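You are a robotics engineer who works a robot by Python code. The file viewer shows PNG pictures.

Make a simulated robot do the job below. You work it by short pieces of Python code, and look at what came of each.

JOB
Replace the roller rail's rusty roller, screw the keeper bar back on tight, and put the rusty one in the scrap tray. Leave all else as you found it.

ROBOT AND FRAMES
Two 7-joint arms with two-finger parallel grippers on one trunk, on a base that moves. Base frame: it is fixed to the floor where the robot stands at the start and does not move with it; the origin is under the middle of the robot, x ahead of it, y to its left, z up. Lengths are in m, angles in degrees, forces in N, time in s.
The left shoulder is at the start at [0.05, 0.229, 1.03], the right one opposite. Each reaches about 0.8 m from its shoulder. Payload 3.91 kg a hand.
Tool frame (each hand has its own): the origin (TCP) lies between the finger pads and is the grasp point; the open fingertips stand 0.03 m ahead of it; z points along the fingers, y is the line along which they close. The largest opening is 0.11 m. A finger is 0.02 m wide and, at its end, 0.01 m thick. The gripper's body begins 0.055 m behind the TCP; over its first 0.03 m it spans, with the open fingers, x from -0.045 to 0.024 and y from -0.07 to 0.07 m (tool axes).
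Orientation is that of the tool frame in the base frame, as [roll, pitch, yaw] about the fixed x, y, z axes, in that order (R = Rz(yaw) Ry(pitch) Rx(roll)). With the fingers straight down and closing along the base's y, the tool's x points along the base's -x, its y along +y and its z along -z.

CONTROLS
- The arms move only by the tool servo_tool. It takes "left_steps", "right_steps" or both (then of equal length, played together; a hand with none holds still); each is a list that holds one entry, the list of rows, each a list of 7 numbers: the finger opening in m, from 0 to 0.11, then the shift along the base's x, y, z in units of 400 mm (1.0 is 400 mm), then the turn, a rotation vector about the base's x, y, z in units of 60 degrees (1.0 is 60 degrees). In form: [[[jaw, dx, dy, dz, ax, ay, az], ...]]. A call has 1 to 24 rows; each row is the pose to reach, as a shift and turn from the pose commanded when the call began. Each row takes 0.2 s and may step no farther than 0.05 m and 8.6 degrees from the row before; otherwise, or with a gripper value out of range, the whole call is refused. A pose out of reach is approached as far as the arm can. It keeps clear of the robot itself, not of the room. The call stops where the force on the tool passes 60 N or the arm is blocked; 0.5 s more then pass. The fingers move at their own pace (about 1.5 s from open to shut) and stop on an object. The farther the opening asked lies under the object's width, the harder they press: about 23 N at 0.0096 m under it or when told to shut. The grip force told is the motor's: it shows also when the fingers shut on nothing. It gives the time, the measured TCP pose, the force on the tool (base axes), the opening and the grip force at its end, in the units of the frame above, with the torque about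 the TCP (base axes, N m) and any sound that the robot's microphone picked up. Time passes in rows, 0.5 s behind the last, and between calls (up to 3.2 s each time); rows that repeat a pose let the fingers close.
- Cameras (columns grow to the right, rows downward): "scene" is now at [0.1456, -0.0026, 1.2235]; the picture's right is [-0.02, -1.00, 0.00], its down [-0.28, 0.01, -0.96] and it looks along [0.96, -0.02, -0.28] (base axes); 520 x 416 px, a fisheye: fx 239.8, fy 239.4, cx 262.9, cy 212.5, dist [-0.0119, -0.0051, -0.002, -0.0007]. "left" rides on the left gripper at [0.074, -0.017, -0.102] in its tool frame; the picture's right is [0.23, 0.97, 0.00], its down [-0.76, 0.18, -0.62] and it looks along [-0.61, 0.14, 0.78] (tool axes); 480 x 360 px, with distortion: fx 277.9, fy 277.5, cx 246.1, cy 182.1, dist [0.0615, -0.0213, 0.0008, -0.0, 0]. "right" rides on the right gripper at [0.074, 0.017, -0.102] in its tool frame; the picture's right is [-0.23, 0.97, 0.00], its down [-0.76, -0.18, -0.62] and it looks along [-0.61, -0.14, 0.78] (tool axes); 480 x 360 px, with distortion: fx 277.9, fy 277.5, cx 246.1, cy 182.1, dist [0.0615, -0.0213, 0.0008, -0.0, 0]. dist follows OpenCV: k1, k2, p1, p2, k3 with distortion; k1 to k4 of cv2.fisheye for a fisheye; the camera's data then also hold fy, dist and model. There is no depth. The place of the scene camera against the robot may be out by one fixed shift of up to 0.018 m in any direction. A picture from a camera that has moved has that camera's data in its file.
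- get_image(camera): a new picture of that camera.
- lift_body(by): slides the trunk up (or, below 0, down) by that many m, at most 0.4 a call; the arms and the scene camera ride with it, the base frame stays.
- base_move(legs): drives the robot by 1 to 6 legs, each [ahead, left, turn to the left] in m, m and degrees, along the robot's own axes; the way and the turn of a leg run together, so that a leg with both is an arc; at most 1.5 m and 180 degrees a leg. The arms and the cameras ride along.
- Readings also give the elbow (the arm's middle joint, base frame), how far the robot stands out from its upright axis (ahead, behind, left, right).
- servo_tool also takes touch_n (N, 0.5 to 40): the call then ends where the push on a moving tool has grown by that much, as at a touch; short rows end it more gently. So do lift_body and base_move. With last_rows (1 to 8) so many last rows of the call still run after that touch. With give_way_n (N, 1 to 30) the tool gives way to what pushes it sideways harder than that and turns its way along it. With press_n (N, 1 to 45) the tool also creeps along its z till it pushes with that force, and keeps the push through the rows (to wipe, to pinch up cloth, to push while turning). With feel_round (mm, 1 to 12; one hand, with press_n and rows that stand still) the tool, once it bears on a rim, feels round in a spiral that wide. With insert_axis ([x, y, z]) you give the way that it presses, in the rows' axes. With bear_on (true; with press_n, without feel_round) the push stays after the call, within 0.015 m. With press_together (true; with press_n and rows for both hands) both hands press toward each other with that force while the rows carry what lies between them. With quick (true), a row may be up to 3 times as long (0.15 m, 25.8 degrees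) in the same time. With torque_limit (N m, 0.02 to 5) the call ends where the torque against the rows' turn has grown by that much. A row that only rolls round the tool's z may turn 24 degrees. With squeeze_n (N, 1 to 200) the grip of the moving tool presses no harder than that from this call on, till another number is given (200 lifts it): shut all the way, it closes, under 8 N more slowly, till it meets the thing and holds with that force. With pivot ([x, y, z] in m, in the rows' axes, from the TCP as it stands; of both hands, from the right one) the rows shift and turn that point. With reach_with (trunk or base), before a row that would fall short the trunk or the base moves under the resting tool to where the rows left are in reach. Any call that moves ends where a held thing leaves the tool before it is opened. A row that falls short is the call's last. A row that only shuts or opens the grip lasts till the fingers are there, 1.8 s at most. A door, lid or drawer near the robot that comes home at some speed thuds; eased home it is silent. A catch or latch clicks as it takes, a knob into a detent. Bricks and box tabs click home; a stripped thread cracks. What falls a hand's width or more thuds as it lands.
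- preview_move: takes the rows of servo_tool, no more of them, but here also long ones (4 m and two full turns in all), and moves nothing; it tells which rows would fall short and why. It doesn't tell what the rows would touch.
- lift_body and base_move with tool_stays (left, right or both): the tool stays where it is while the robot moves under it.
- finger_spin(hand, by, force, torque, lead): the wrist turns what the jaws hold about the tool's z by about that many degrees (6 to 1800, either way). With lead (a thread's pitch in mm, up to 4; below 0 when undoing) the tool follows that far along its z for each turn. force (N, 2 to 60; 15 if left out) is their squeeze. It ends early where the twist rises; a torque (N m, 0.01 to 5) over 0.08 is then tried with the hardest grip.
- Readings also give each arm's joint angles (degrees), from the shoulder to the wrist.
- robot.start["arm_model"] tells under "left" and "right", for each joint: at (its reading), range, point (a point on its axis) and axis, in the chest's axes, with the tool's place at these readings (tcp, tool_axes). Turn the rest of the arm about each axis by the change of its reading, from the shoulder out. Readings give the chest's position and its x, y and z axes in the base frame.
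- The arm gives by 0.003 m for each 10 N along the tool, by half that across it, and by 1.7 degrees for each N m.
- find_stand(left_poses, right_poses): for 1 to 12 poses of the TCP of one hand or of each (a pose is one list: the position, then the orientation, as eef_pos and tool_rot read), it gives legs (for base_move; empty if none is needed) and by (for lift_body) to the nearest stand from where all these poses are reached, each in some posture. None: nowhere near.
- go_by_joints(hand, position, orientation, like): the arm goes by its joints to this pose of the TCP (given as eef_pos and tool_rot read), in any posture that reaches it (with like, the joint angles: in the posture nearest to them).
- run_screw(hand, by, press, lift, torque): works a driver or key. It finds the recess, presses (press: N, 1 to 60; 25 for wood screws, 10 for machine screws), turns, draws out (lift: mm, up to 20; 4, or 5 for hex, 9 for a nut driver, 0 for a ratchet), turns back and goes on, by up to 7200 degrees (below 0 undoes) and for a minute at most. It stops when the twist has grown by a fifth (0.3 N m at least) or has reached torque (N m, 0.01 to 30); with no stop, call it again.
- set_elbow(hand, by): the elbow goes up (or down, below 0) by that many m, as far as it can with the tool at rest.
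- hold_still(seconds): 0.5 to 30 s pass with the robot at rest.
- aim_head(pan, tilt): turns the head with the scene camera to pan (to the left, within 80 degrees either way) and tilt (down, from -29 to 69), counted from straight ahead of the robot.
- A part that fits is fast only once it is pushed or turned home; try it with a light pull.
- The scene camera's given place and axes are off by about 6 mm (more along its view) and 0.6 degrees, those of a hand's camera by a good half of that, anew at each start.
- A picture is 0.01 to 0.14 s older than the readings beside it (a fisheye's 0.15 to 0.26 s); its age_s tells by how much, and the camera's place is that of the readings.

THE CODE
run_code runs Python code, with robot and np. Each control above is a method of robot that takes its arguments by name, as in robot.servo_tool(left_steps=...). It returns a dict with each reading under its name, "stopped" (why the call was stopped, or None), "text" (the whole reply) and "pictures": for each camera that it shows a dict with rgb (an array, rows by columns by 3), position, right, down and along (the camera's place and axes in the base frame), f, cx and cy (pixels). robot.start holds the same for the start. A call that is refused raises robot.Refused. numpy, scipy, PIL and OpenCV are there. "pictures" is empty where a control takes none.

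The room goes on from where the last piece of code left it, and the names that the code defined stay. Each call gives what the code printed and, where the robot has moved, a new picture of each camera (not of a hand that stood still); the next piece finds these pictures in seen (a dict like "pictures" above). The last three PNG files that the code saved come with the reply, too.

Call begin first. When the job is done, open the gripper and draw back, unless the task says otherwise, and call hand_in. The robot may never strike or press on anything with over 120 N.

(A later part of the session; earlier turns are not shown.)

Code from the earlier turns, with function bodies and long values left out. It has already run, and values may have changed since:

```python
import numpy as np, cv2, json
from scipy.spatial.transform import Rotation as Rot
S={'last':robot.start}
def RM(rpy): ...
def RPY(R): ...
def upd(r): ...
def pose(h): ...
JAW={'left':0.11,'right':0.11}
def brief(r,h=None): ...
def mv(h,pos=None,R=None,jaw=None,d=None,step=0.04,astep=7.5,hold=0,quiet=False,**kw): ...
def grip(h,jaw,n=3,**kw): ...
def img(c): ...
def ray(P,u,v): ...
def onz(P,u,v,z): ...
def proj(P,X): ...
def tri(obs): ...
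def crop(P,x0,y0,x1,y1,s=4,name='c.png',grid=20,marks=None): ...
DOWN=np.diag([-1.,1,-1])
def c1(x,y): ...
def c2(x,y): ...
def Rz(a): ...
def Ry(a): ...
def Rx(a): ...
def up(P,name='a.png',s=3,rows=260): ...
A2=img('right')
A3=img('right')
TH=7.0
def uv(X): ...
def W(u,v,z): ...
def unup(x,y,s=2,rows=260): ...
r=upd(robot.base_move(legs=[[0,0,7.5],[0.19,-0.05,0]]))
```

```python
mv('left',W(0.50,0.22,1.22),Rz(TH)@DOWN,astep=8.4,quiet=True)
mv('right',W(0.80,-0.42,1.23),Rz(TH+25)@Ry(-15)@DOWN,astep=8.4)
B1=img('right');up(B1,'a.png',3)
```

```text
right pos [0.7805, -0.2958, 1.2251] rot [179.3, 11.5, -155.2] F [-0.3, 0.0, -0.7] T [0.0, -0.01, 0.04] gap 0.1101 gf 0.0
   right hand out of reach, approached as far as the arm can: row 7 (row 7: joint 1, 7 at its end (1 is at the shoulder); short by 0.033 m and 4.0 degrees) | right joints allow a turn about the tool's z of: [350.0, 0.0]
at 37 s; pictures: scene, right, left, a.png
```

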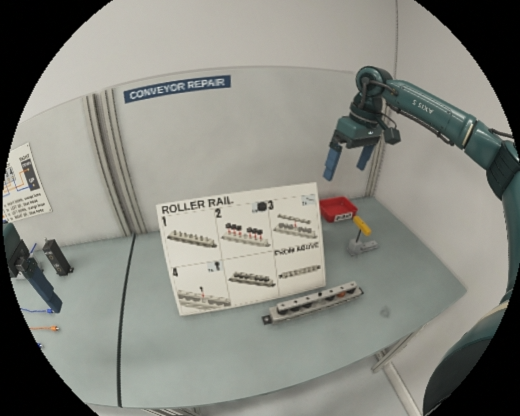

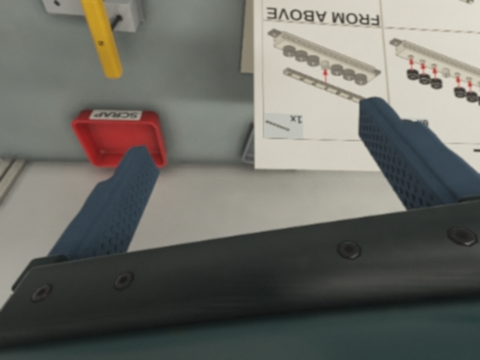

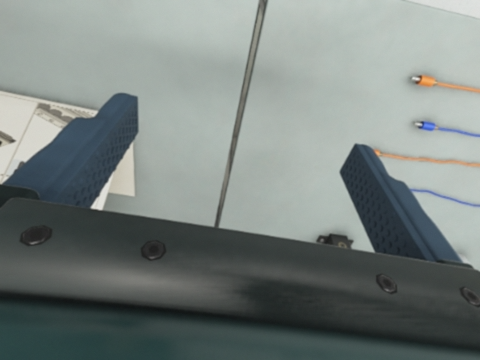

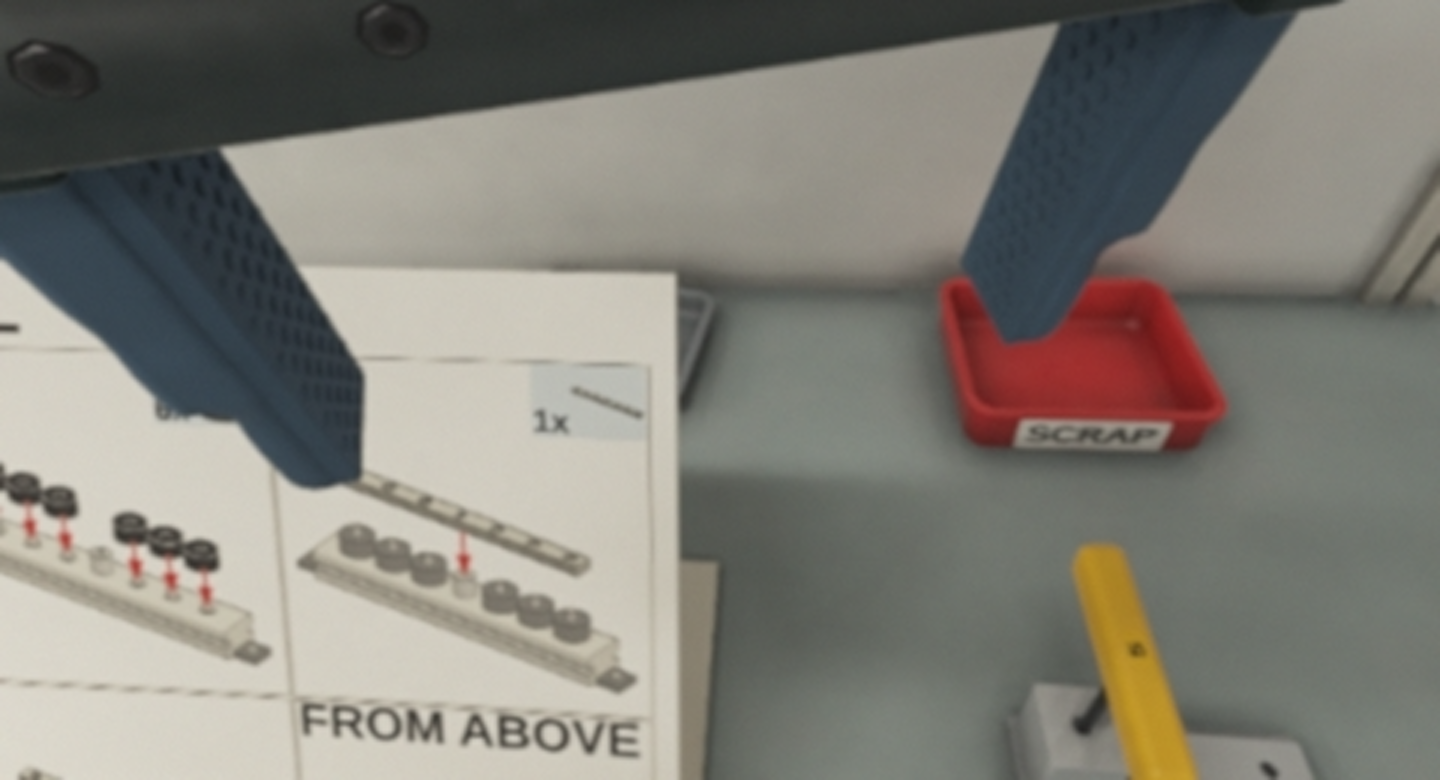

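```python
from scipy.optimize import least_squares
AM=robot.start['arm_model']
def FK(h,q,cp=None,cR=None):
    m=AM[h];R=np.eye(3);t=np.zeros(3);pts=[]
    for i in range(7):
        p=np.array(m['point'][i]);a=np.array(m['axis'][i]);a=a/np.linalg.norm(a)
        pts.append(R@p+t)
        Ri=Rot.from_rotvec(a*np.radians(q[i]-m['at'][i])).as_matrix()
        t=R@(p-Ri@p)+t;R=R@Ri
    tcp=R@np.array(m['tcp'])+t;Rt=R@np.array(m['tool_axes']).T
    if cp is None: cp=np.array(S['last']['chest position']);cR=np.array(S['last']['chest axes']).T
    return cR@tcp+cp,cR@Rt,np.array(pts)@cR.T+cp
r=S['last'];print(r['text'])
p,R,pts=FK('right',r['right_joint angles']);print(p,RPY(R),pts)
def IK(h,p,R,cp=None,cR=None,q0=None,n=12,seed=0):
    rg=np.array(AM[h]['range']);rng=np.random.default_rng(seed);out=[]
    mid=rg.mean(1);half=(rg[:,1]-rg[:,0])/2
    for k in range(n):
        qi=np.clip(q0,rg[:,0]+1,rg[:,1]-1) if (q0 is not None and k==0) else rng.uniform(rg[:,0]+5,rg[:,1]-5)
        def f(q):
            a,b,_=FK(h,q,cp,cR)
            return np.r_[(a-p)*1000,Rot.from_matrix(b@R.T).as_rotvec(degrees=True)*3,0.3*((q-mid)/half)**3]
        s=least_squares(f,qi,bounds=(rg[:,0],rg[:,1]),max_nfev=60)
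        out.append((np.linalg.norm(s.fun[:6]),s.x))
    out.sort(key=lambda x:x[0]);return out
for n,(x,y) in dict(greyBR=(715,293),greyFR=(688,408),redFL=(965,412),redFR=(1222,410),redBL=(945,285),redBR=(1160,283),back=(830,292),baseBR=(718,562)).items():
    print(n,uv(onz(B1,*unup(x,y,3),.89)),uv(onz(B1,*unup(x,y,3),.868)))
print(uv(onz(B1,*unup(676,272,3),1.128)))
```

```text
clock: 36.8
left_eef_pos: [0.4686, 0.2783, 1.2215]
left_tool_rot: [-180.0, 0.3, -173.2]
left_force: [0.4, -1.1, 0.1]
left_torque: [-0.01, -0.04, 0.01]
left_finger_gap: 0.1099
left_grasp_force: 0.0
left_joint angles: [110.6, 68.9, -81.7, 128.7, -66.6, 105.9, -117.1]
left_elbow: [0.2938, 0.5054, 1.3193]
right_eef_pos: [0.7805, -0.2958, 1.2251]
right_tool_rot: [179.3, 11.5, -155.2]
right_force: [-0.3, 0.0, -0.7]
right_torque: [0.0, -0.01, 0.04]
right_finger_gap: 0.1101
right_grasp_force: 0.0
right_joint angles: [-66.2, 127.2, 79.3, 77.5, -78.6, 89.8, -172.7]
right_elbow: [0.4872, -0.4537, 1.3489]
right hand out of reach, approached as far as the arm can: row 7 (row 7: joint 1, 7 at its end (1 is at the shoulder); short by 0.033 m and 4.0 degrees)
right joints allow a turn about the tool's z of: [350.0, 0.0]
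trunk travel left (down, up): [-0.489, 0.014]
robot x, y, heading: [0.1906, -0.0266, 8.0]
stands out: [0.583, 0.295, 0.574, 0.527]
chest position: [0.1916, -0.024, 1.2712]
chest axes: [[0.991, 0.1335, 0.0002], [-0.1335, 0.991, -0.0003], [-0.0002, 0.0003, 1.0]]
head pan, tilt: [-15.0, 35.1]
[ 0.7806 -0.2942  1.2266] [ 179.2982   11.4721 -155.2097] [[ 0.2631 -0.1804  1.2713]
 [ 0.2717 -0.2443  1.2713]
 [ 0.3326 -0.3108  1.294 ]
 [ 0.4887 -0.4522  1.3499]
 [ 0.578  -0.4189  1.3729]
 [ 0.7473 -0.3123  1.4127]
 [ 0.7569 -0.307   1.3589]]
greyBR [ 1.0712 -0.3525  0.89  ] [ 1.0934 -0.3499  0.868 ]
greyFR [ 0.9693 -0.343   0.89  ] [ 0.9861 -0.3399  0.868 ]
redFL [ 0.9742 -0.5108  0.89  ] [ 0.9913 -0.5165  0.868 ]
redFR [ 0.9835 -0.6568  0.89  ] [ 1.0011 -0.6702  0.868 ]
redBL [ 1.0842 -0.5139  0.89  ] [ 1.107  -0.5198  0.868 ]
redBR [ 1.0905 -0.6567  0.89  ] [ 1.1137 -0.67    0.868 ]
back [ 1.0747 -0.4339  0.89  ] [ 1.097  -0.4355  0.868 ]
baseBR [ 0.8705 -0.3685  0.89  ] [ 0.8822 -0.3668  0.868 ]
[ 0.8408 -0.3673  1.128 ]
at 37 s; pictures: none, as the robot has not moved
```

```python
for tilt in [0,15,30,45]:
  for yaw in [0,45]:
    R=Rz(TH+yaw)@Ry(-tilt)@DOWN
    p=W(1.02,-0.28,0.90)
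    r=robot.find_stand(right_poses=[[*map(float,p),*map(float,RPY(R))]])
    print(tilt,yaw,{k:v for k,v in r.items() if k not in('pictures',)})
```

```text
0 0 {'stopped': None, 'text': 'legs: [[0.075, -0.375, 0.0], [0.0, 0.0, 90.0]]\nby: -0.2', 'legs': [[0.075, -0.375, 0.0], [0.0, 0.0, 90.0]], 'by': -0.2}
0 45 {'stopped': None, 'text': 'legs: [[0.075, -0.375, 0.0], [0.0, 0.0, 90.0]]\nby: -0.2', 'legs': [[0.075, -0.375, 0.0], [0.0, 0.0, 90.0]], 'by': -0.2}
15 0 {'stopped': None, 'text': 'legs: [[0.075, -0.225, 0.0], [0.0, 0.0, 90.0]]\nby: -0.3', 'legs': [[0.075, -0.225, 0.0], [0.0, 0.0, 90.0]], 'by': -0.3}
15 45 {'stopped': None, 'text': 'legs: [[0.075, -0.375, 0.0], [0.0, 0.0, 90.0]]\nby: -0.2', 'legs': [[0.075, -0.375, 0.0], [0.0, 0.0, 90.0]], 'by': -0.2}
30 0 {'stopped': None, 'text': 'legs: [[0.0, -0.15, 0.0], [0.0, 0.0, 60.0]]\nby: -0.2', 'legs': [[0.0, -0.15, 0.0], [0.0, 0.0, 60.0]], 'by': -0.2}
30 45 {'stopped': None, 'text': 'legs: [[0.075, -0.225, 0.0], [0.0, 0.0, 90.0]]\nby: -0.3', 'legs': [[0.075, -0.225, 0.0], [0.0, 0.0, 90.0]], 'by': -0.3}
45 0 {'stopped': None, 'text': 'legs: [[0.075, -0.075, 0.0], [0.0, 0.0, 15.0]]\nby: -0.2', 'legs': [[0.075, -0.075, 0.0], [0.0, 0.0, 15.0]], 'by': -0.2}
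45 45 {'stopped': None, 'text': 'legs: [[0.075, -0.075, 0.0], [0.0, 0.0, 15.0]]\nby: -0.2', 'legs': [[0.075, -0.075, 0.0], [0.0, 0.0, 15.0]], 'by': -0.2}
at 37 s; pictures: scene
```

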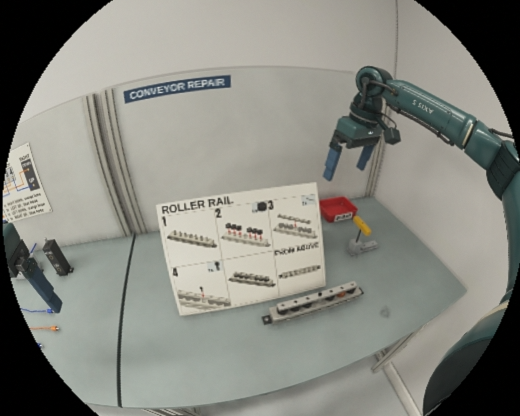

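```python
mv('right',W(0.55,-0.33,1.21),Rz(TH)@DOWN,astep=8.4,quiet=True)
mv('left',W(0.50,0.22,1.18),Rz(TH+120)@DOWN,astep=8.4,quiet=True)
mv('left',W(0.42,0.22,1.14),Rz(TH+245)@DOWN,astep=8.4)
C1=img('left');up(C1,'a.png',2)
print(S['last']['stands out'],S['last']['left_joint angles'])
```

```text
left pos [0.4169, 0.2745, 1.1524] rot [-179.9, -0.4, 33.1] F [-0.5, -1.0, 0.8] T [-0.01, -0.02, 0.02] gap 0.1099 gf 0.0
   left hand out of reach, approached as far as the arm can: row 11 (row 11: joint 4 at its end (1 is at the shoulder); short by 0.006 m and 6.0 degrees) | left joints allow a turn about the tool's z of: [260.0, -80.0]
[0.408, 0.295, 0.589, 0.572] [114.1, 78.9, -95.2, 144.0, -72.6, 97.1, 91.3]
at 44 s; pictures: scene, right, left, a.png
```

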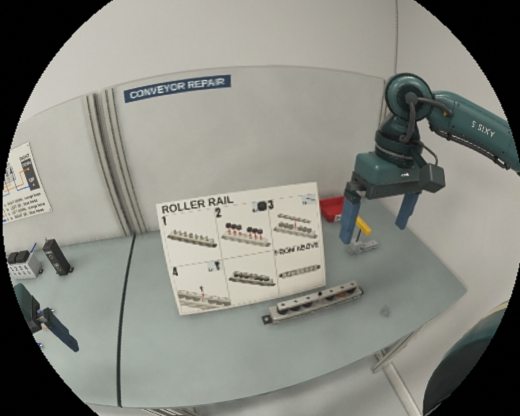

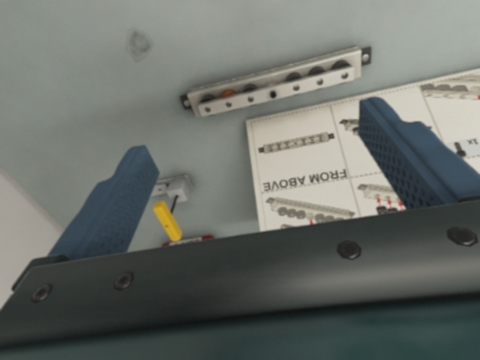

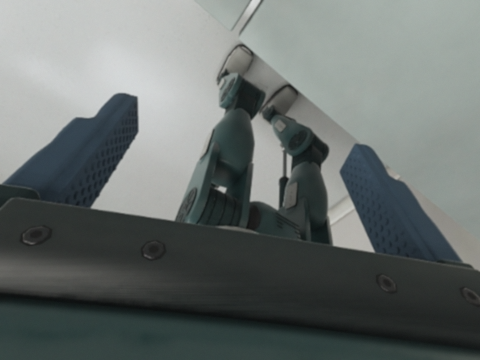

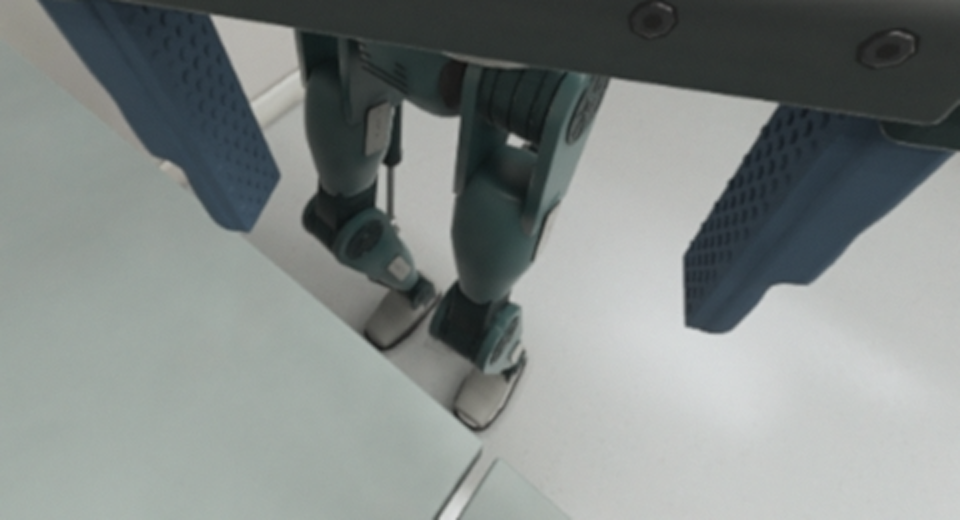

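```python
mv('left',W(0.50,0.22,1.20),Rz(TH+120)@DOWN,astep=8.4,quiet=True)
mv('left',W(0.48,0.20,1.24),Rz(TH+10)@DOWN,astep=8.4)
def base_to(u,v,hd,**kw):
    x,y,h=S['last']['robot x, y, heading']
    T=W(u,v,0); d=Rz(-h)@(T-np.array([x,y,0]))
    legs=[[float(d[0]),float(d[1]),0]] if np.linalg.norm(d)>0.004 else []
    if abs(hd+TH-h)>1: legs.append([0,0,float(hd+TH-h)])
    r=upd(robot.base_move(legs=legs,**kw)); x,y,h=r['robot x, y, heading']; print('base',uv([x,y,0])[:2],h-TH,r['stopped'],r['stands out']); return r
mv('right',W(0.55,-0.25,1.23),quiet=True)
r=base_to(0.22,-0.27,0)
brief(r)
```

```text
left pos [0.4499, 0.2571, 1.2418] rot [-179.8, 0.1, -163.1] F [0.2, 0.3, -0.2] T [0.02, -0.01, -0.01] gap 0.1099 gf 0.0
   left joints allow a turn about the tool's z of: [70.0, -280.0]
base [ 0.22   -0.2685] 1.0999999999999996 None [0.405, 0.295, 0.567, 0.528]
left pos [0.5065, 0.0462, 1.242] rot [-179.8, 0.0, -162.7] F [0.7, -0.5, 0.1] T [0.0, -0.02, -0.01] gap 0.1099 gf 0.1
right pos [0.635, -0.3937, 1.229] rot [-179.9, 0.1, -172.8] F [1.0, 0.5, 0.2] T [0.0, 0.03, 0.04] gap 0.1101 gf 0.0
at 54 s; pictures: scene, right, left
```

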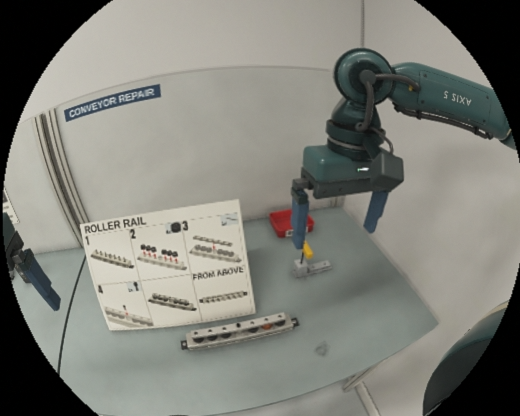

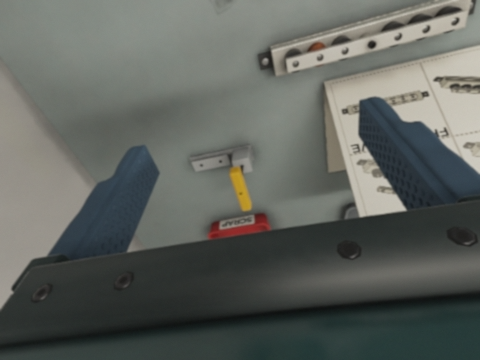

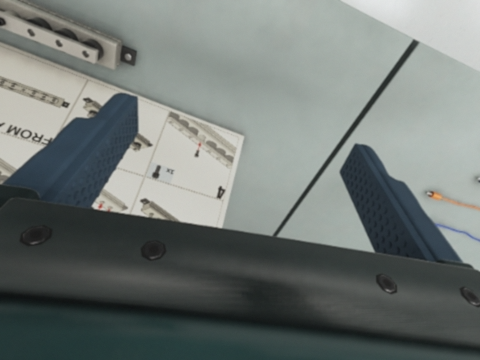

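```python
def chest(u,v,hd,z): return W(u,v,z),Rz(TH+hd)
def show_ik(h,p,R,ch,n=6,q0=None):
    cp,cR=ch if ch else (None,None)
    for e,q in IK(h,p,R,cp,cR,n=n,q0=q0)[:2]:
        _,_,pts=FK(h,q,cp,cR); print('  e%.1f'%e,q.round(0),'elb',uv(pts[3]).round(3),'wr',uv(pts[5]).round(3))
for hd,z in [(60,1.2),(75,1.15)]:
    ch=chest(0.24,-0.42,hd,z)
    print(hd,z,'look'); show_ik('right',W(0.92,-0.43,1.10),Rz(TH+50)@Ry(-10)@DOWN,ch)
    print(hd,z,'grasp'); show_ik('right',W(1.02,-0.28,0.90),Rz(TH+30)@Ry(-20)@DOWN,chest(0.25,-0.42,hd,z-.05))
```

```text
60 1.2 look
  e0.0 [ 124.    9.  102.   94. -113.  -72.  -88.] elb [ 0.65  -0.305  1.365] wr [ 0.899 -0.455  1.287]
  e0.0 [ 134.   12.  110.   94. -125.  -63.  -82.] elb [ 0.645 -0.343  1.403] wr [ 0.899 -0.455  1.287]
60 1.2 grasp
  e0.0 [ 91.   8. 106.  68. -81. -62. -51.] elb [ 0.677 -0.257  1.151] wr [ 0.964 -0.312  1.079]
  e0.0 [-57. 143. -18.  68.   2.  28. 167.] elb [ 0.746 -0.399  1.267] wr [ 0.964 -0.313  1.079]
75 1.15 look
  e0.0 [ 126.   25.   79.   94. -112.  -84.  -96.] elb [ 0.674 -0.258  1.314] wr [ 0.899 -0.455  1.287]
  e0.0 [ 26. 145. -65.  94. -37.  62. 156.] elb [ 0.637 -0.576  1.372] wr [ 0.899 -0.455  1.287]
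75 1.15 grasp
  e0.0 [ 165.   57.  139.   80.  -38.   32. -172.] elb [ 0.756 -0.446  1.25 ] wr [ 0.964 -0.313  1.079]
  e0.0 [108.  25. 108.  80. -93. -58. -62.] elb [ 0.696 -0.218  1.178] wr [ 0.964 -0.312  1.079]
at 54 s; pictures: none, as the robot has not moved
```

```python
r=upd(robot.base_move(legs=[[0,0,64]]));print(r['stopped'],r['robot x, y, heading'],r['stands out'])
r=base_to(0.23,-0.42,65)
r=upd(robot.aim_head(pan=-55,tilt=35))
print(r['text'])
```

```text
None [0.2533, -0.2404, 72.2] [0.405, 0.295, 0.568, 0.527]
base [ 0.2279 -0.4155] 65.4 None [0.405, 0.295, 0.567, 0.528]
clock: 60.4
left_eef_pos: [0.1344, -0.0314, 1.2424]
left_tool_rot: [-179.7, 0.1, -98.4]
left_force: [0.1, 0.5, -0.1]
left_torque: [-0.01, -0.02, 0.01]
left_finger_gap: 0.1099
left_grasp_force: 0.0
left_joint angles: [111.4, 66.1, -76.6, 130.5, -60.8, 108.1, -100.3]
left_elbow: [-0.1483, -0.0561, 1.3254]
right_eef_pos: [0.5845, -0.1076, 1.2296]
right_tool_rot: [-179.8, 0.1, -108.8]
right_force: [-0.4, -0.6, -0.2]
right_torque: [0.0, -0.01, 0.04]
right_finger_gap: 0.1101
right_grasp_force: 0.0
right_joint angles: [-42.3, 128.8, 63.9, 119.2, -59.4, 88.2, -118.5]
right_elbow: [0.7755, -0.3398, 1.419]
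trunk travel left (down, up): [-0.491, 0.012]
robot x, y, heading: [0.2769, -0.3851, 72.4]
stands out: [0.405, 0.295, 0.567, 0.527]
chest position: [0.278, -0.3859, 1.2716]
chest axes: [[0.3071, 0.9517, 0.0], [-0.9517, 0.3071, 0.0], [0.0, 0.0, 1.0]]
head pan, tilt: [-55.0, 35.0]
at 60 s; pictures: scene, right, left
```

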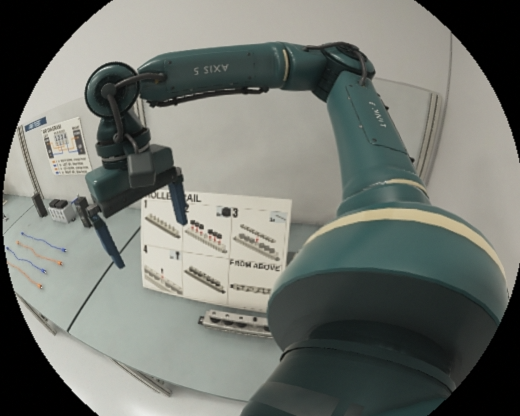

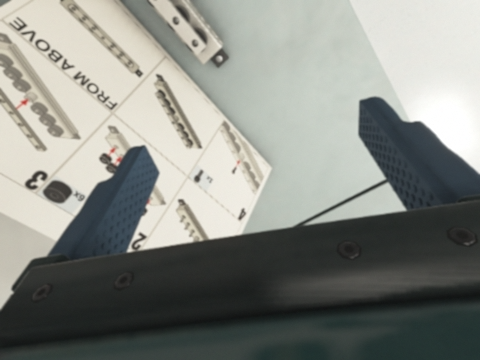

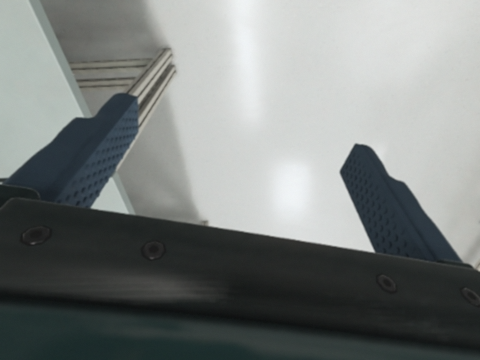

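```python
def rows_to(h,pos,R,step=0.04,astep=7.5):
    p0,R0=pose(h);dp=np.array(pos)-p0;rv=Rot.from_matrix(R@R0.T).as_rotvec(degrees=True)
    n=max(1,int(np.ceil(max(np.linalg.norm(dp)/step,np.linalg.norm(rv)/astep))))
    return [[float(x) for x in [JAW[h],*(dp*(i+1)/n/0.4),*(rv*(i+1)/n/60)]] for i in range(n)]
def pv(h,pos,R):
    r=robot.preview_move(**{h+'_steps':[rows_to(h,pos,R)]}); print('PV',r['text'])
for yaw in [-20,0,20]:
    pv('right',W(0.92,-0.38,1.21),Rz(TH+yaw)@Ry(-5)@DOWN)
```

```text
PV every row is in reach
PV every row is in reach
PV every row is in reach
at 60 s; pictures: scene
```

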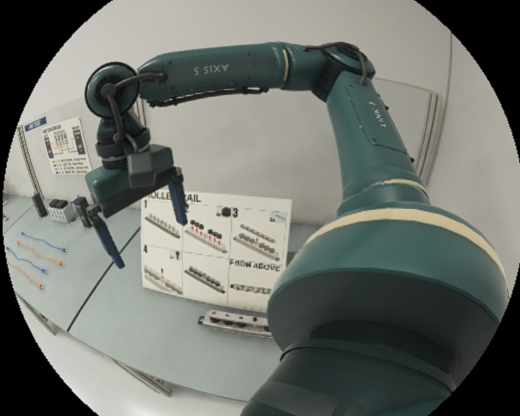

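```python
mv('right',W(0.94,-0.37,1.21),Rz(TH+20)@Ry(-3)@DOWN)
B2=img('right');up(B2,'a.png',3);print(S['last']['right_joint angles'],uv(S['last']['right_elbow']))
```

```text
right pos [0.9775, -0.2509, 1.2096] rot [-179.9, 2.8, -152.8] F [0.3, -0.4, 0.7] T [-0.06, -0.01, 0.01] gap 0.1101 gf 0.1
   right joints allow a turn about the tool's z of: [320.0, -20.0]
[-27.2, 91.2, 50.2, 77.4, -96.0, 110.3, -148.5] [ 0.7466 -0.5788  1.2819]
at 64 s; pictures: scene, right, a.png
```

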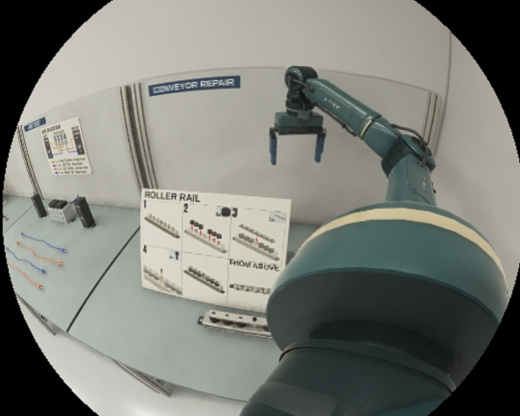

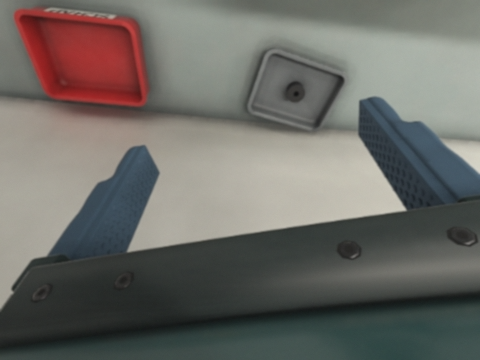

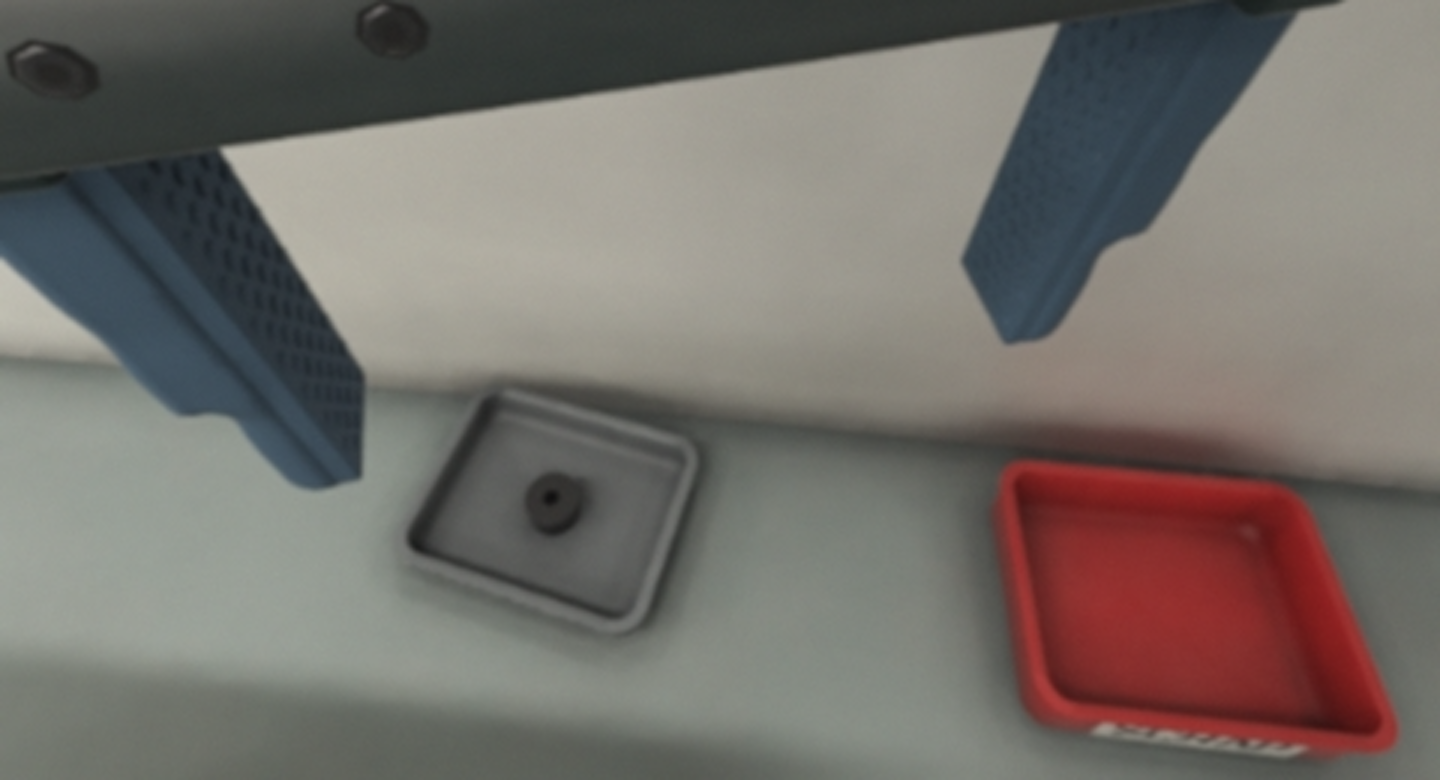

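```python
print('roller',uv(onz(B2,*unup(552,497,3),.89)))
for n,(x,y) in dict(wallL=(20,358),wallM=(850,430),wallR=(1420,490)).items(): print(n,uv(onz(B2,*unup(x,y,3),.868)))
mv('right',W(0.96,-0.27,1.20),Rz(TH+10)@Ry(0)@DOWN)
B3=img('right');crop(B3,150,0,330,140,6,'b.png');crop(B2,220,30,370,140,6,'a.png');print(S['last']['right_joint angles'],uv(S['last']['right_elbow']))
```

```text
roller [ 1.036  -0.2789  0.89  ]
wallL [1.0959 0.0667 0.868 ]
wallM [ 1.105  -0.4341  0.868 ]
wallR [ 1.109  -0.7322  0.868 ]
right pos [0.9867, -0.1537, 1.1988] rot [179.6, 0.2, -163.0] F [-0.4, -0.3, -0.2] T [-0.01, 0.04, -0.01] gap 0.1101 gf 0.1
   right joints allow a turn about the tool's z of: [310.0, -30.0]
[-48.1, 112.3, 49.2, 57.9, -76.7, 96.5, -139.4] [ 0.7573 -0.4908  1.3483]
at 65 s; pictures: scene, right, b.png, a.png
```

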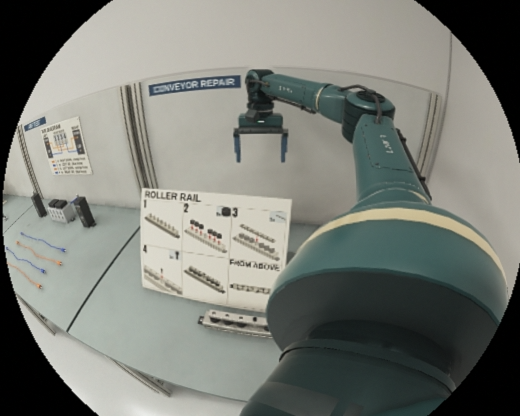

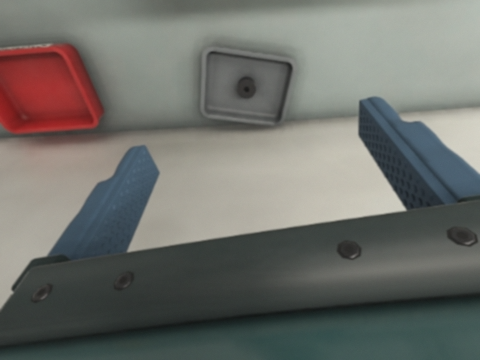

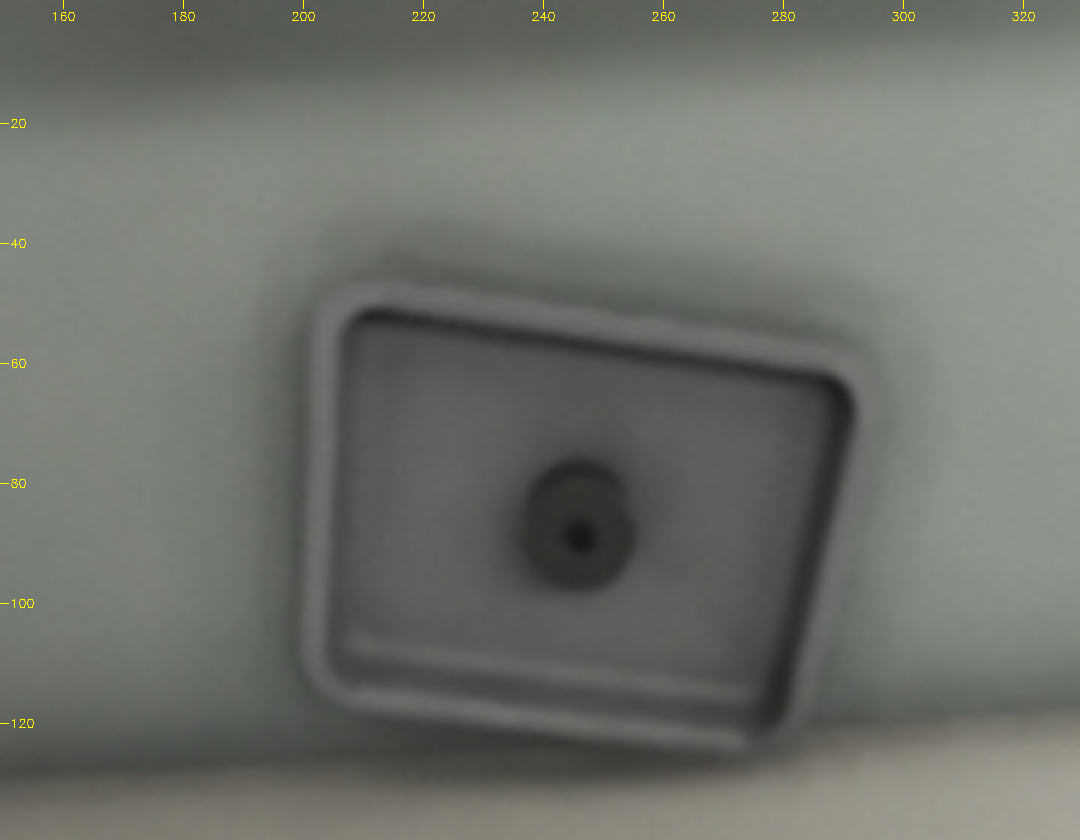

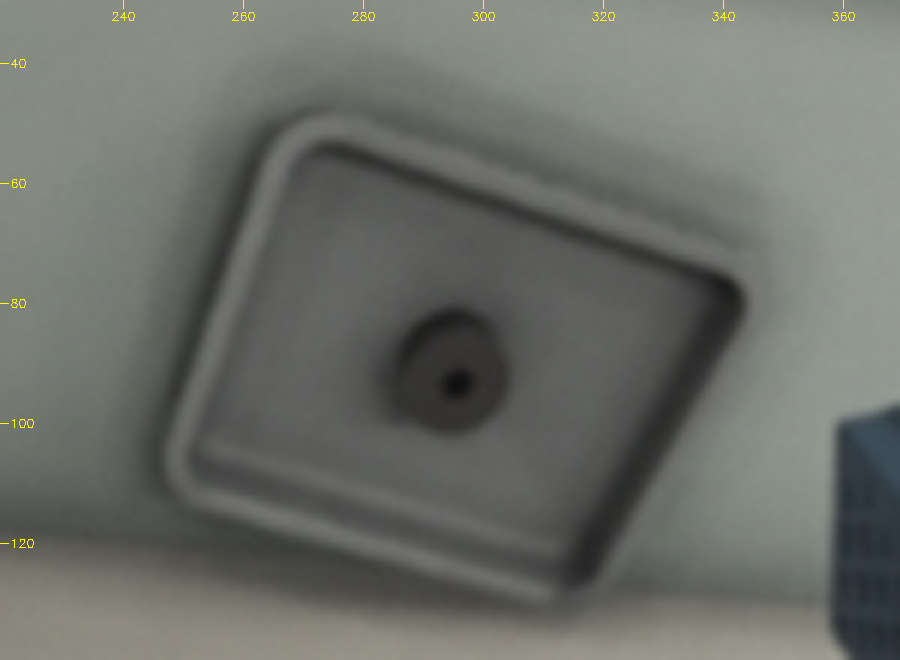

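```python
X,e=tri([(B2,295.6,93.4),(B3,246.1,89.0)]);print('roller top',uv(X),e);SP=X
for n,a,b in [('FR',(270,52),(208,50.5)),('BR',(249,109),(203,113.5))]:
    X,e=tri([(B2,*a),(B3,*b)]);print(n,uv(X),e)
print('dia',np.linalg.norm(onz(B3,236.5,89,SP[2])-onz(B3,255.5,89,SP[2])))
for p in [(0,135),(180,125),(330,118),(470,107)]: print('wall',uv(onz(B3,*p,.868)))
print('board top', uv([0.8144,0.1662,1.1281]),uv([0.8634,-0.2459,1.1281]))
def board_dist(Pw):
    Q=(Rz(-TH)@np.atleast_2d(Pw).T).T
    a=np.array([0.665,0.868]);b=np.array([0.84,1.13]);ab=b-a
    t=np.clip(((Q[:,[0,2]]-a)@ab)/(ab@ab),0,1);d=Q[:,[0,2]]-(a+t[:,None]*ab)
    dv=np.maximum(0,np.maximum(-0.37-Q[:,1],Q[:,1]-0.07))
    return np.sqrt((d**2).sum(1)+dv**2)
def clear(h,q,cp=None,cR=None):
    p,R,pts=FK(h,q,cp,cR);t=np.linspace(0,1,15)[:,None]
    return board_dist(np.vstack([pts[1]+t*(pts[3]-pts[1]),pts[3]+t*(pts[5]-pts[3])])).min()
q0=np.array(S['last']['right_joint angles'])
for (u,v,hd,z) in [(0.228,-0.415,65,1.15),(0.25,-0.50,70,1.10),(0.25,-0.50,70,1.15),(0.25,-0.50,85,1.15),(0.25,-0.55,85,1.12)]:
  for yaw,tilt in [(15,12),(25,20)]:
    cp,cR=chest(u,v,hd,z)
    e,q=IK('right',W(1.03,-0.28,0.905),Rz(TH+yaw)@Ry(-tilt)@DOWN,cp,cR,q0=q0,n=1)[0]
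    _,_,pts=FK('right',q,cp,cR);print((u,v,hd,z),yaw,tilt,'e%.1f'%e,q.round(0),'elb',uv(pts[3]).round(3),'clear %.3f'%clear('right',q,cp,cR))
```

```text
roller top [ 1.0395 -0.2757  0.8787] [0.63, 0.63]
FR [ 0.9855 -0.3265  0.8716] [1.02, 1.02]
BR [ 1.0732 -0.3462  0.8822] [0.45, 0.45]
dia 0.028742953986152408
wall [ 1.101  -0.6923  0.868 ]
wall [ 1.0976 -0.3904  0.868 ]
wall [ 1.0998 -0.1393  0.868 ]
wall [1.0959 0.0785 0.868 ]
board top [0.8286 0.0657 1.1281] [ 0.827  -0.3493  1.1281]
(0.228, -0.415, 65, 1.15) 15 12 e0.0 [ -63.  119.   19.   52.  -53.   54. -155.] elb [ 0.762 -0.447  1.205] clear 0.034
(0.228, -0.415, 65, 1.15) 25 20 e0.0 [ -54.  114.   15.   62.  -64.   44. -157.] elb [ 0.761 -0.481  1.211] clear 0.040
(0.25, -0.5, 70, 1.1) 15 12 e0.0 [ -55.  121.   18.   53.  -57.   61. -147.] elb [ 0.78  -0.485  1.177] clear 0.045
(0.25, -0.5, 70, 1.1) 25 20 e0.0 [ -48.  114.   19.   64.  -72.   53. -147.] elb [ 0.784 -0.524  1.174] clear 0.059
(0.25, -0.5, 70, 1.15) 15 12 e0.0 [ -63.  122.   17.   52.  -50.   54. -148.] elb [ 0.781 -0.469  1.209] clear 0.048
(0.25, -0.5, 70, 1.15) 25 20 e0.0 [ -56.  116.   18.   63.  -67.   45. -147.] elb [ 0.786 -0.507  1.211] clear 0.056
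(0.25, -0.5, 85, 1.15) 15 12 e0.0 [ -29.   78.   36.   62. -109.   80. -144.] elb [ 0.786 -0.509  1.094] clear 0.067
(0.25, -0.5, 85, 1.15) 25 20 e0.0 [ -35.   71.   46.   71. -118.   76. -151.] elb [ 0.775 -0.535  1.069] clear 0.077
(0.25, -0.55, 85, 1.12) 15 12 e0.0 [ -32.   97.   14.   55.  -82.   69. -142.] elb [ 0.792 -0.508  1.146] clear 0.059
(0.25, -0.55, 85, 1.12) 25 20 e0.0 [ -24.   81.   30.   66. -110.   75. -147.] elb [ 0.789 -0.547  1.079] clear 0.082
at 65 s; pictures: none, as the robot has not moved
```

```python
def swivel(h,p,R,cp,cR,q0):
    out=[]
    rg=np.array(AM[h]['range'],float)
    for dz in np.arange(-0.15,0.2,0.05):
        def f(q):
            a,b,pts=FK(h,q,cp,cR)
            return np.r_[(a-p)*1000,Rot.from_matrix(b@R.T).as_rotvec(degrees=True)*3,(pts[3][2]-cp[2]-dz)*100]
        s=least_squares(f,np.clip(q0,rg[:,0]+1,rg[:,1]-1),bounds=(rg[:,0],rg[:,1]),max_nfev=50)
        if np.linalg.norm(s.fun)<1:
            _,_,pts=FK(h,s.x,cp,cR);print('   ',s.x.round(0),uv(pts[3]).round(3),'clear %.3f'%clear(h,s.x,cp,cR))
for (u,v,hd,z) in [(0.25,-0.50,75,1.10),(0.25,-0.50,85,1.10),(0.25,-0.50,85,1.16)]:
  for yaw,tilt in [(40,30)]:
    R=Rz(TH+yaw)@Ry(-tilt)@DOWN;p=W(1.037,-0.277,0.878)-0.03*R[:,2]
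    print(u,v,hd,z); swivel('right',p,R,*chest(u,v,hd,z),q0)
```

```text
0.25 -0.5 75 1.1
    [   7.   60.   28.   79. -135.   85. -172.] [ 0.757 -0.547  0.956] clear 0.104
    [  -4.   70.   25.   79. -122.   76. -165.] [ 0.771 -0.577  1.   ] clear 0.105
    [ -23.   79.   30.   79. -111.   66. -160.] [ 0.78  -0.593  1.05 ] clear 0.102
0.25 -0.5 85 1.1
    [ -40.   63.   63.   82. -120.   75. -168.] [ 0.76  -0.568  1.   ] clear 0.101
    [ -64.   67.   72.   82. -109.   65. -163.] [ 0.767 -0.584  1.05 ] clear 0.098
0.25 -0.5 85 1.16
    [ -27.   56.   53.   80. -128.   73. -172.] [ 0.742 -0.555  1.012] clear 0.092
    [ -44.   63.   55.   80. -117.   64. -166.] [ 0.757 -0.576  1.06 ] clear 0.093
    [ -65.   68.   61.   80. -107.   54. -161.] [ 0.768 -0.581  1.11 ] clear 0.089
at 65 s; pictures: none, as the robot has not moved
```

```python
def key_dist(Pw):
    Q=(Rz(-TH)@np.atleast_2d(Pw).T).T
    c=np.c_[np.clip(Q[:,0],0.745,0.84),np.full(len(Q),-0.52),np.clip(Q[:,2],0.87,0.995)]
    return np.linalg.norm(Q-c,axis=1)
def clear2(h,q,cp=None,cR=None):
    p,R,pts=FK(h,q,cp,cR);t=np.linspace(0,1,15)[:,None]
    L=np.vstack([pts[1]+t*(pts[3]-pts[1]),pts[3]+t*(pts[5]-pts[3])])
    return board_dist(L).min(),key_dist(L).min()
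rg=np.array(AM['right']['range'],float);res=[]
for v in [-0.42,-0.50]:
 for hd in [50,60,70]:
  for z in [1.10,1.16,1.22]:
   for yaw,tilt in [(40,30),(30,20)]:
    R=Rz(TH+yaw)@Ry(-tilt)@DOWN;p=W(1.037,-0.277,0.878)-0.03*R[:,2];cp,cR=chest(0.25,v,hd,z)
    for j1 in [-60,-40]:
        def f(q):
            a,b,pts=FK('right',np.r_[j1,q],cp,cR);return np.r_[(a-p)*1000,Rot.from_matrix(b@R.T).as_rotvec(degrees=True)*3]
        s=least_squares(f,[110,20,60,-70,50,-150],bounds=(rg[1:,0],rg[1:,1]),max_nfev=25)
        if np.linalg.norm(s.fun)<1:
            q=np.r_[j1,s.x];c=clear2('right',q,cp,cR);res.append((min(c),v,hd,z,yaw,tilt,q.round(0),np.round(c,3),uv(FK('right',q,cp,cR)[2][3]).round(3)))
res.sort(key=lambda x:-x[0])
for x in res[:14]:print(x[1:])
```

```text
(-0.5, 70, 1.1, 40, 30, array([ -60.,   95.,   51.,   76.,  -97.,   54., -155.]), array([0.095, 0.102]), array([ 0.786, -0.594,  1.111]))
(-0.5, 70, 1.1, 40, 30, array([ -40.,   98.,   26.,   76.,  -92.,   50., -155.]), array([0.092, 0.114]), array([ 0.786, -0.59 ,  1.13 ]))
(-0.42, 70, 1.16, 40, 30, array([ -40.,   78.,   35.,   81., -107.,   54., -163.]), array([0.087, 0.102]), array([ 0.762, -0.577,  1.108]))
(-0.42, 60, 1.1, 40, 30, array([ -60.,  101.,   47.,   77.,  -92.,   50., -160.]), array([0.087, 0.113]), array([ 0.77 , -0.58 ,  1.126]))
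(-0.42, 70, 1.16, 40, 30, array([ -60.,   82.,   48.,   81., -102.,   49., -161.]), array([0.084, 0.119]), array([ 0.766, -0.574,  1.134]))
(-0.5, 70, 1.16, 40, 30, array([ -60.,  100.,   35.,   73.,  -92.,   40., -153.]), array([0.083, 0.144]), array([ 0.789, -0.575,  1.178]))
(-0.5, 60, 1.1, 40, 30, array([ -60.,  121.,   32.,   67.,  -74.,   40., -158.]), array([0.08 , 0.139]), array([ 0.776, -0.57 ,  1.169]))
(-0.42, 70, 1.1, 30, 20, array([ -40.,   88.,   39.,   75., -100.,   70., -155.]), array([0.077, 0.096]), array([ 0.778, -0.545,  1.092]))
(-0.42, 70, 1.1, 40, 30, array([ -60.,   80.,   60.,   83., -103.,   60., -163.]), array([0.093, 0.077]), array([ 0.763, -0.581,  1.074]))
(-0.42, 70, 1.1, 30, 20, array([ -60.,   89.,   58.,   75.,  -99.,   70., -155.]), array([0.077, 0.099]), array([ 0.779, -0.545,  1.096]))
(-0.42, 60, 1.1, 40, 30, array([ -40.,  111.,   14.,   77.,  -77.,   39., -161.]), array([0.074, 0.144]), array([ 0.767, -0.559,  1.175]))
(-0.5, 70, 1.1, 30, 20, array([ -60.,  105.,   46.,   65.,  -86.,   62., -151.]), array([0.074, 0.131]), array([ 0.79 , -0.549,  1.135]))
(-0.42, 70, 1.22, 40, 30, array([ -40.,   85.,   16.,   76.,  -99.,   37., -159.]), array([0.073, 0.154]), array([ 0.774, -0.555,  1.193]))
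(-0.42, 60, 1.16, 40, 30, array([ -60.,  107.,   31.,   75.,  -84.,   35., -159.]), array([0.073, 0.155]), array([ 0.775, -0.555,  1.196]))
at 65 s; pictures: none, as the robot has not moved
```

```python
def stat(h='right'):
    r=S['last'];q=r[h+'_joint angles'];print('  tcp',uv(r[h+'_eef_pos']),'q',q,'elb',uv(r[h+'_elbow']).round(3),'clear',np.round(clear2(h,q),3),'chest z',r['chest position'][2])
RG=Rz(TH+35)@Ry(-28)@DOWN
mv('right',W(0.93,-0.36,1.21),RG,jaw=0.06,quiet=True);stat()
r=base_to(0.245,-0.49,70);stat()
mv('right',W(0.96,-0.44,1.21),Rz(TH+38)@Ry(-30)@DOWN);stat()
```

```text
tcp [ 0.9278 -0.3579  1.2109] q [-23.9, 73.8, 60.0, 101.5, -112.7, 101.4, -158.2] elb [ 0.723 -0.612  1.2  ] clear [0.219 0.229] chest z 1.2714
base [ 0.2435 -0.4895] 69.5 None [0.387, 0.295, 0.567, 0.657]
  tcp [ 0.9389 -0.3761  1.2112] q [-23.9, 74.0, 60.0, 101.3, -112.6, 101.4, -158.2] elb [ 0.751 -0.646  1.202] clear [0.232 0.243] chest z 1.2702
right pos [1.0059, -0.3174, 1.2107] rot [-180.0, 30.1, -134.9] F [1.1, -0.1, 0.3] T [0.01, -0.02, 0.0] gap 0.0597 gf 0.1
   right joints allow a turn about the tool's z of: [340.0, 0.0]
  tcp [ 0.9597 -0.4376  1.2107] q [-31.8, 67.2, 74.5, 100.4, -114.7, 102.2, -167.8] elb [ 0.736 -0.671  1.179] clear [0.258 0.239] chest z 1.2697
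at 69 s; pictures: scene, right, left
```

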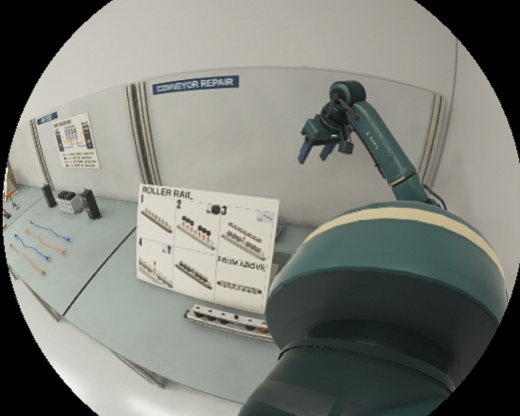

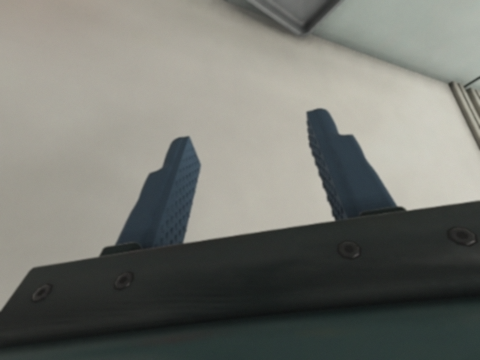

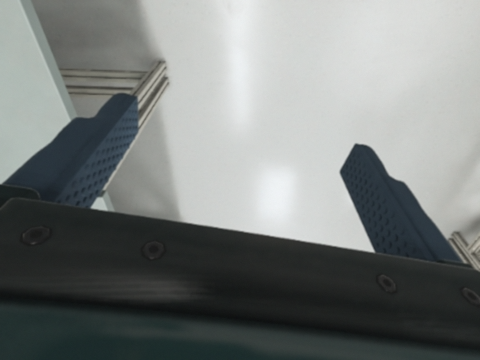

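```python
RG=Rz(TH+38)@Ry(-30)@DOWN
mv('right',W(0.99,-0.38,1.12),RG,quiet=True,step=0.03);stat()
r=upd(robot.lift_body(by=-0.10));stat();print(r['stands out'],r['stopped'])
```

```text
tcp [ 0.9895 -0.3827  1.1215] q [-33.0, 69.6, 54.9, 93.7, -115.8, 81.8, -163.0] elb [ 0.739 -0.665  1.184] clear [0.181 0.233] chest z 1.2697
  tcp [ 0.9907 -0.3827  1.0215] q [-34.1, 69.8, 55.6, 93.8, -115.4, 81.3, -162.8] elb [ 0.742 -0.669  1.089] clear [0.119 0.145] chest z 1.1712
[0.401, 0.295, 0.567, 0.708] None
at 72 s; pictures: scene, right, left
```

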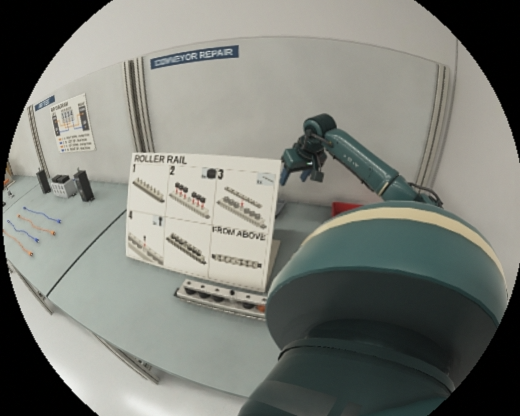

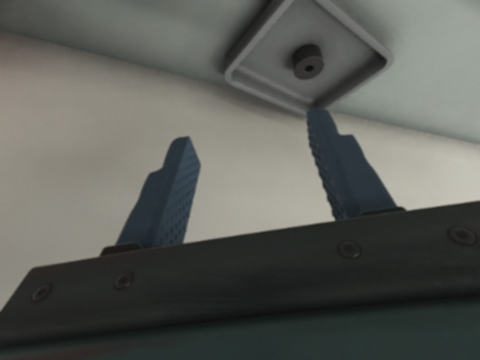

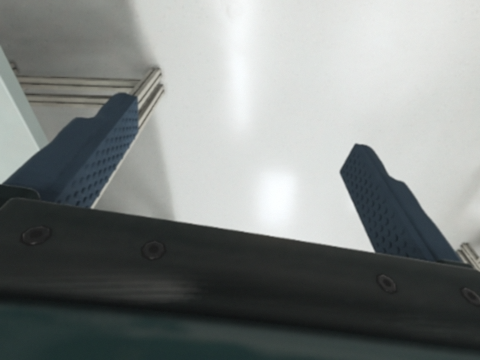

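```python
B4=seen['right']
crop(B4,270,20,350,100,8,'a.png',10)
tip=W(1.037,-0.277,0.880)
mv('right',tip-0.10*RG[:,2],RG,quiet=True,step=0.02);stat()
B5=img('right');crop(B5,190,40,330,170,6,'b.png',10)
```

```text
tcp [ 0.996  -0.3062  0.965 ] q [-34.3, 85.8, 30.7, 86.1, -107.8, 59.4, -149.7] elb [ 0.768 -0.625  1.153] clear [0.068 0.147] chest z 1.1711
at 74 s; pictures: scene, right, a.png, b.png
```

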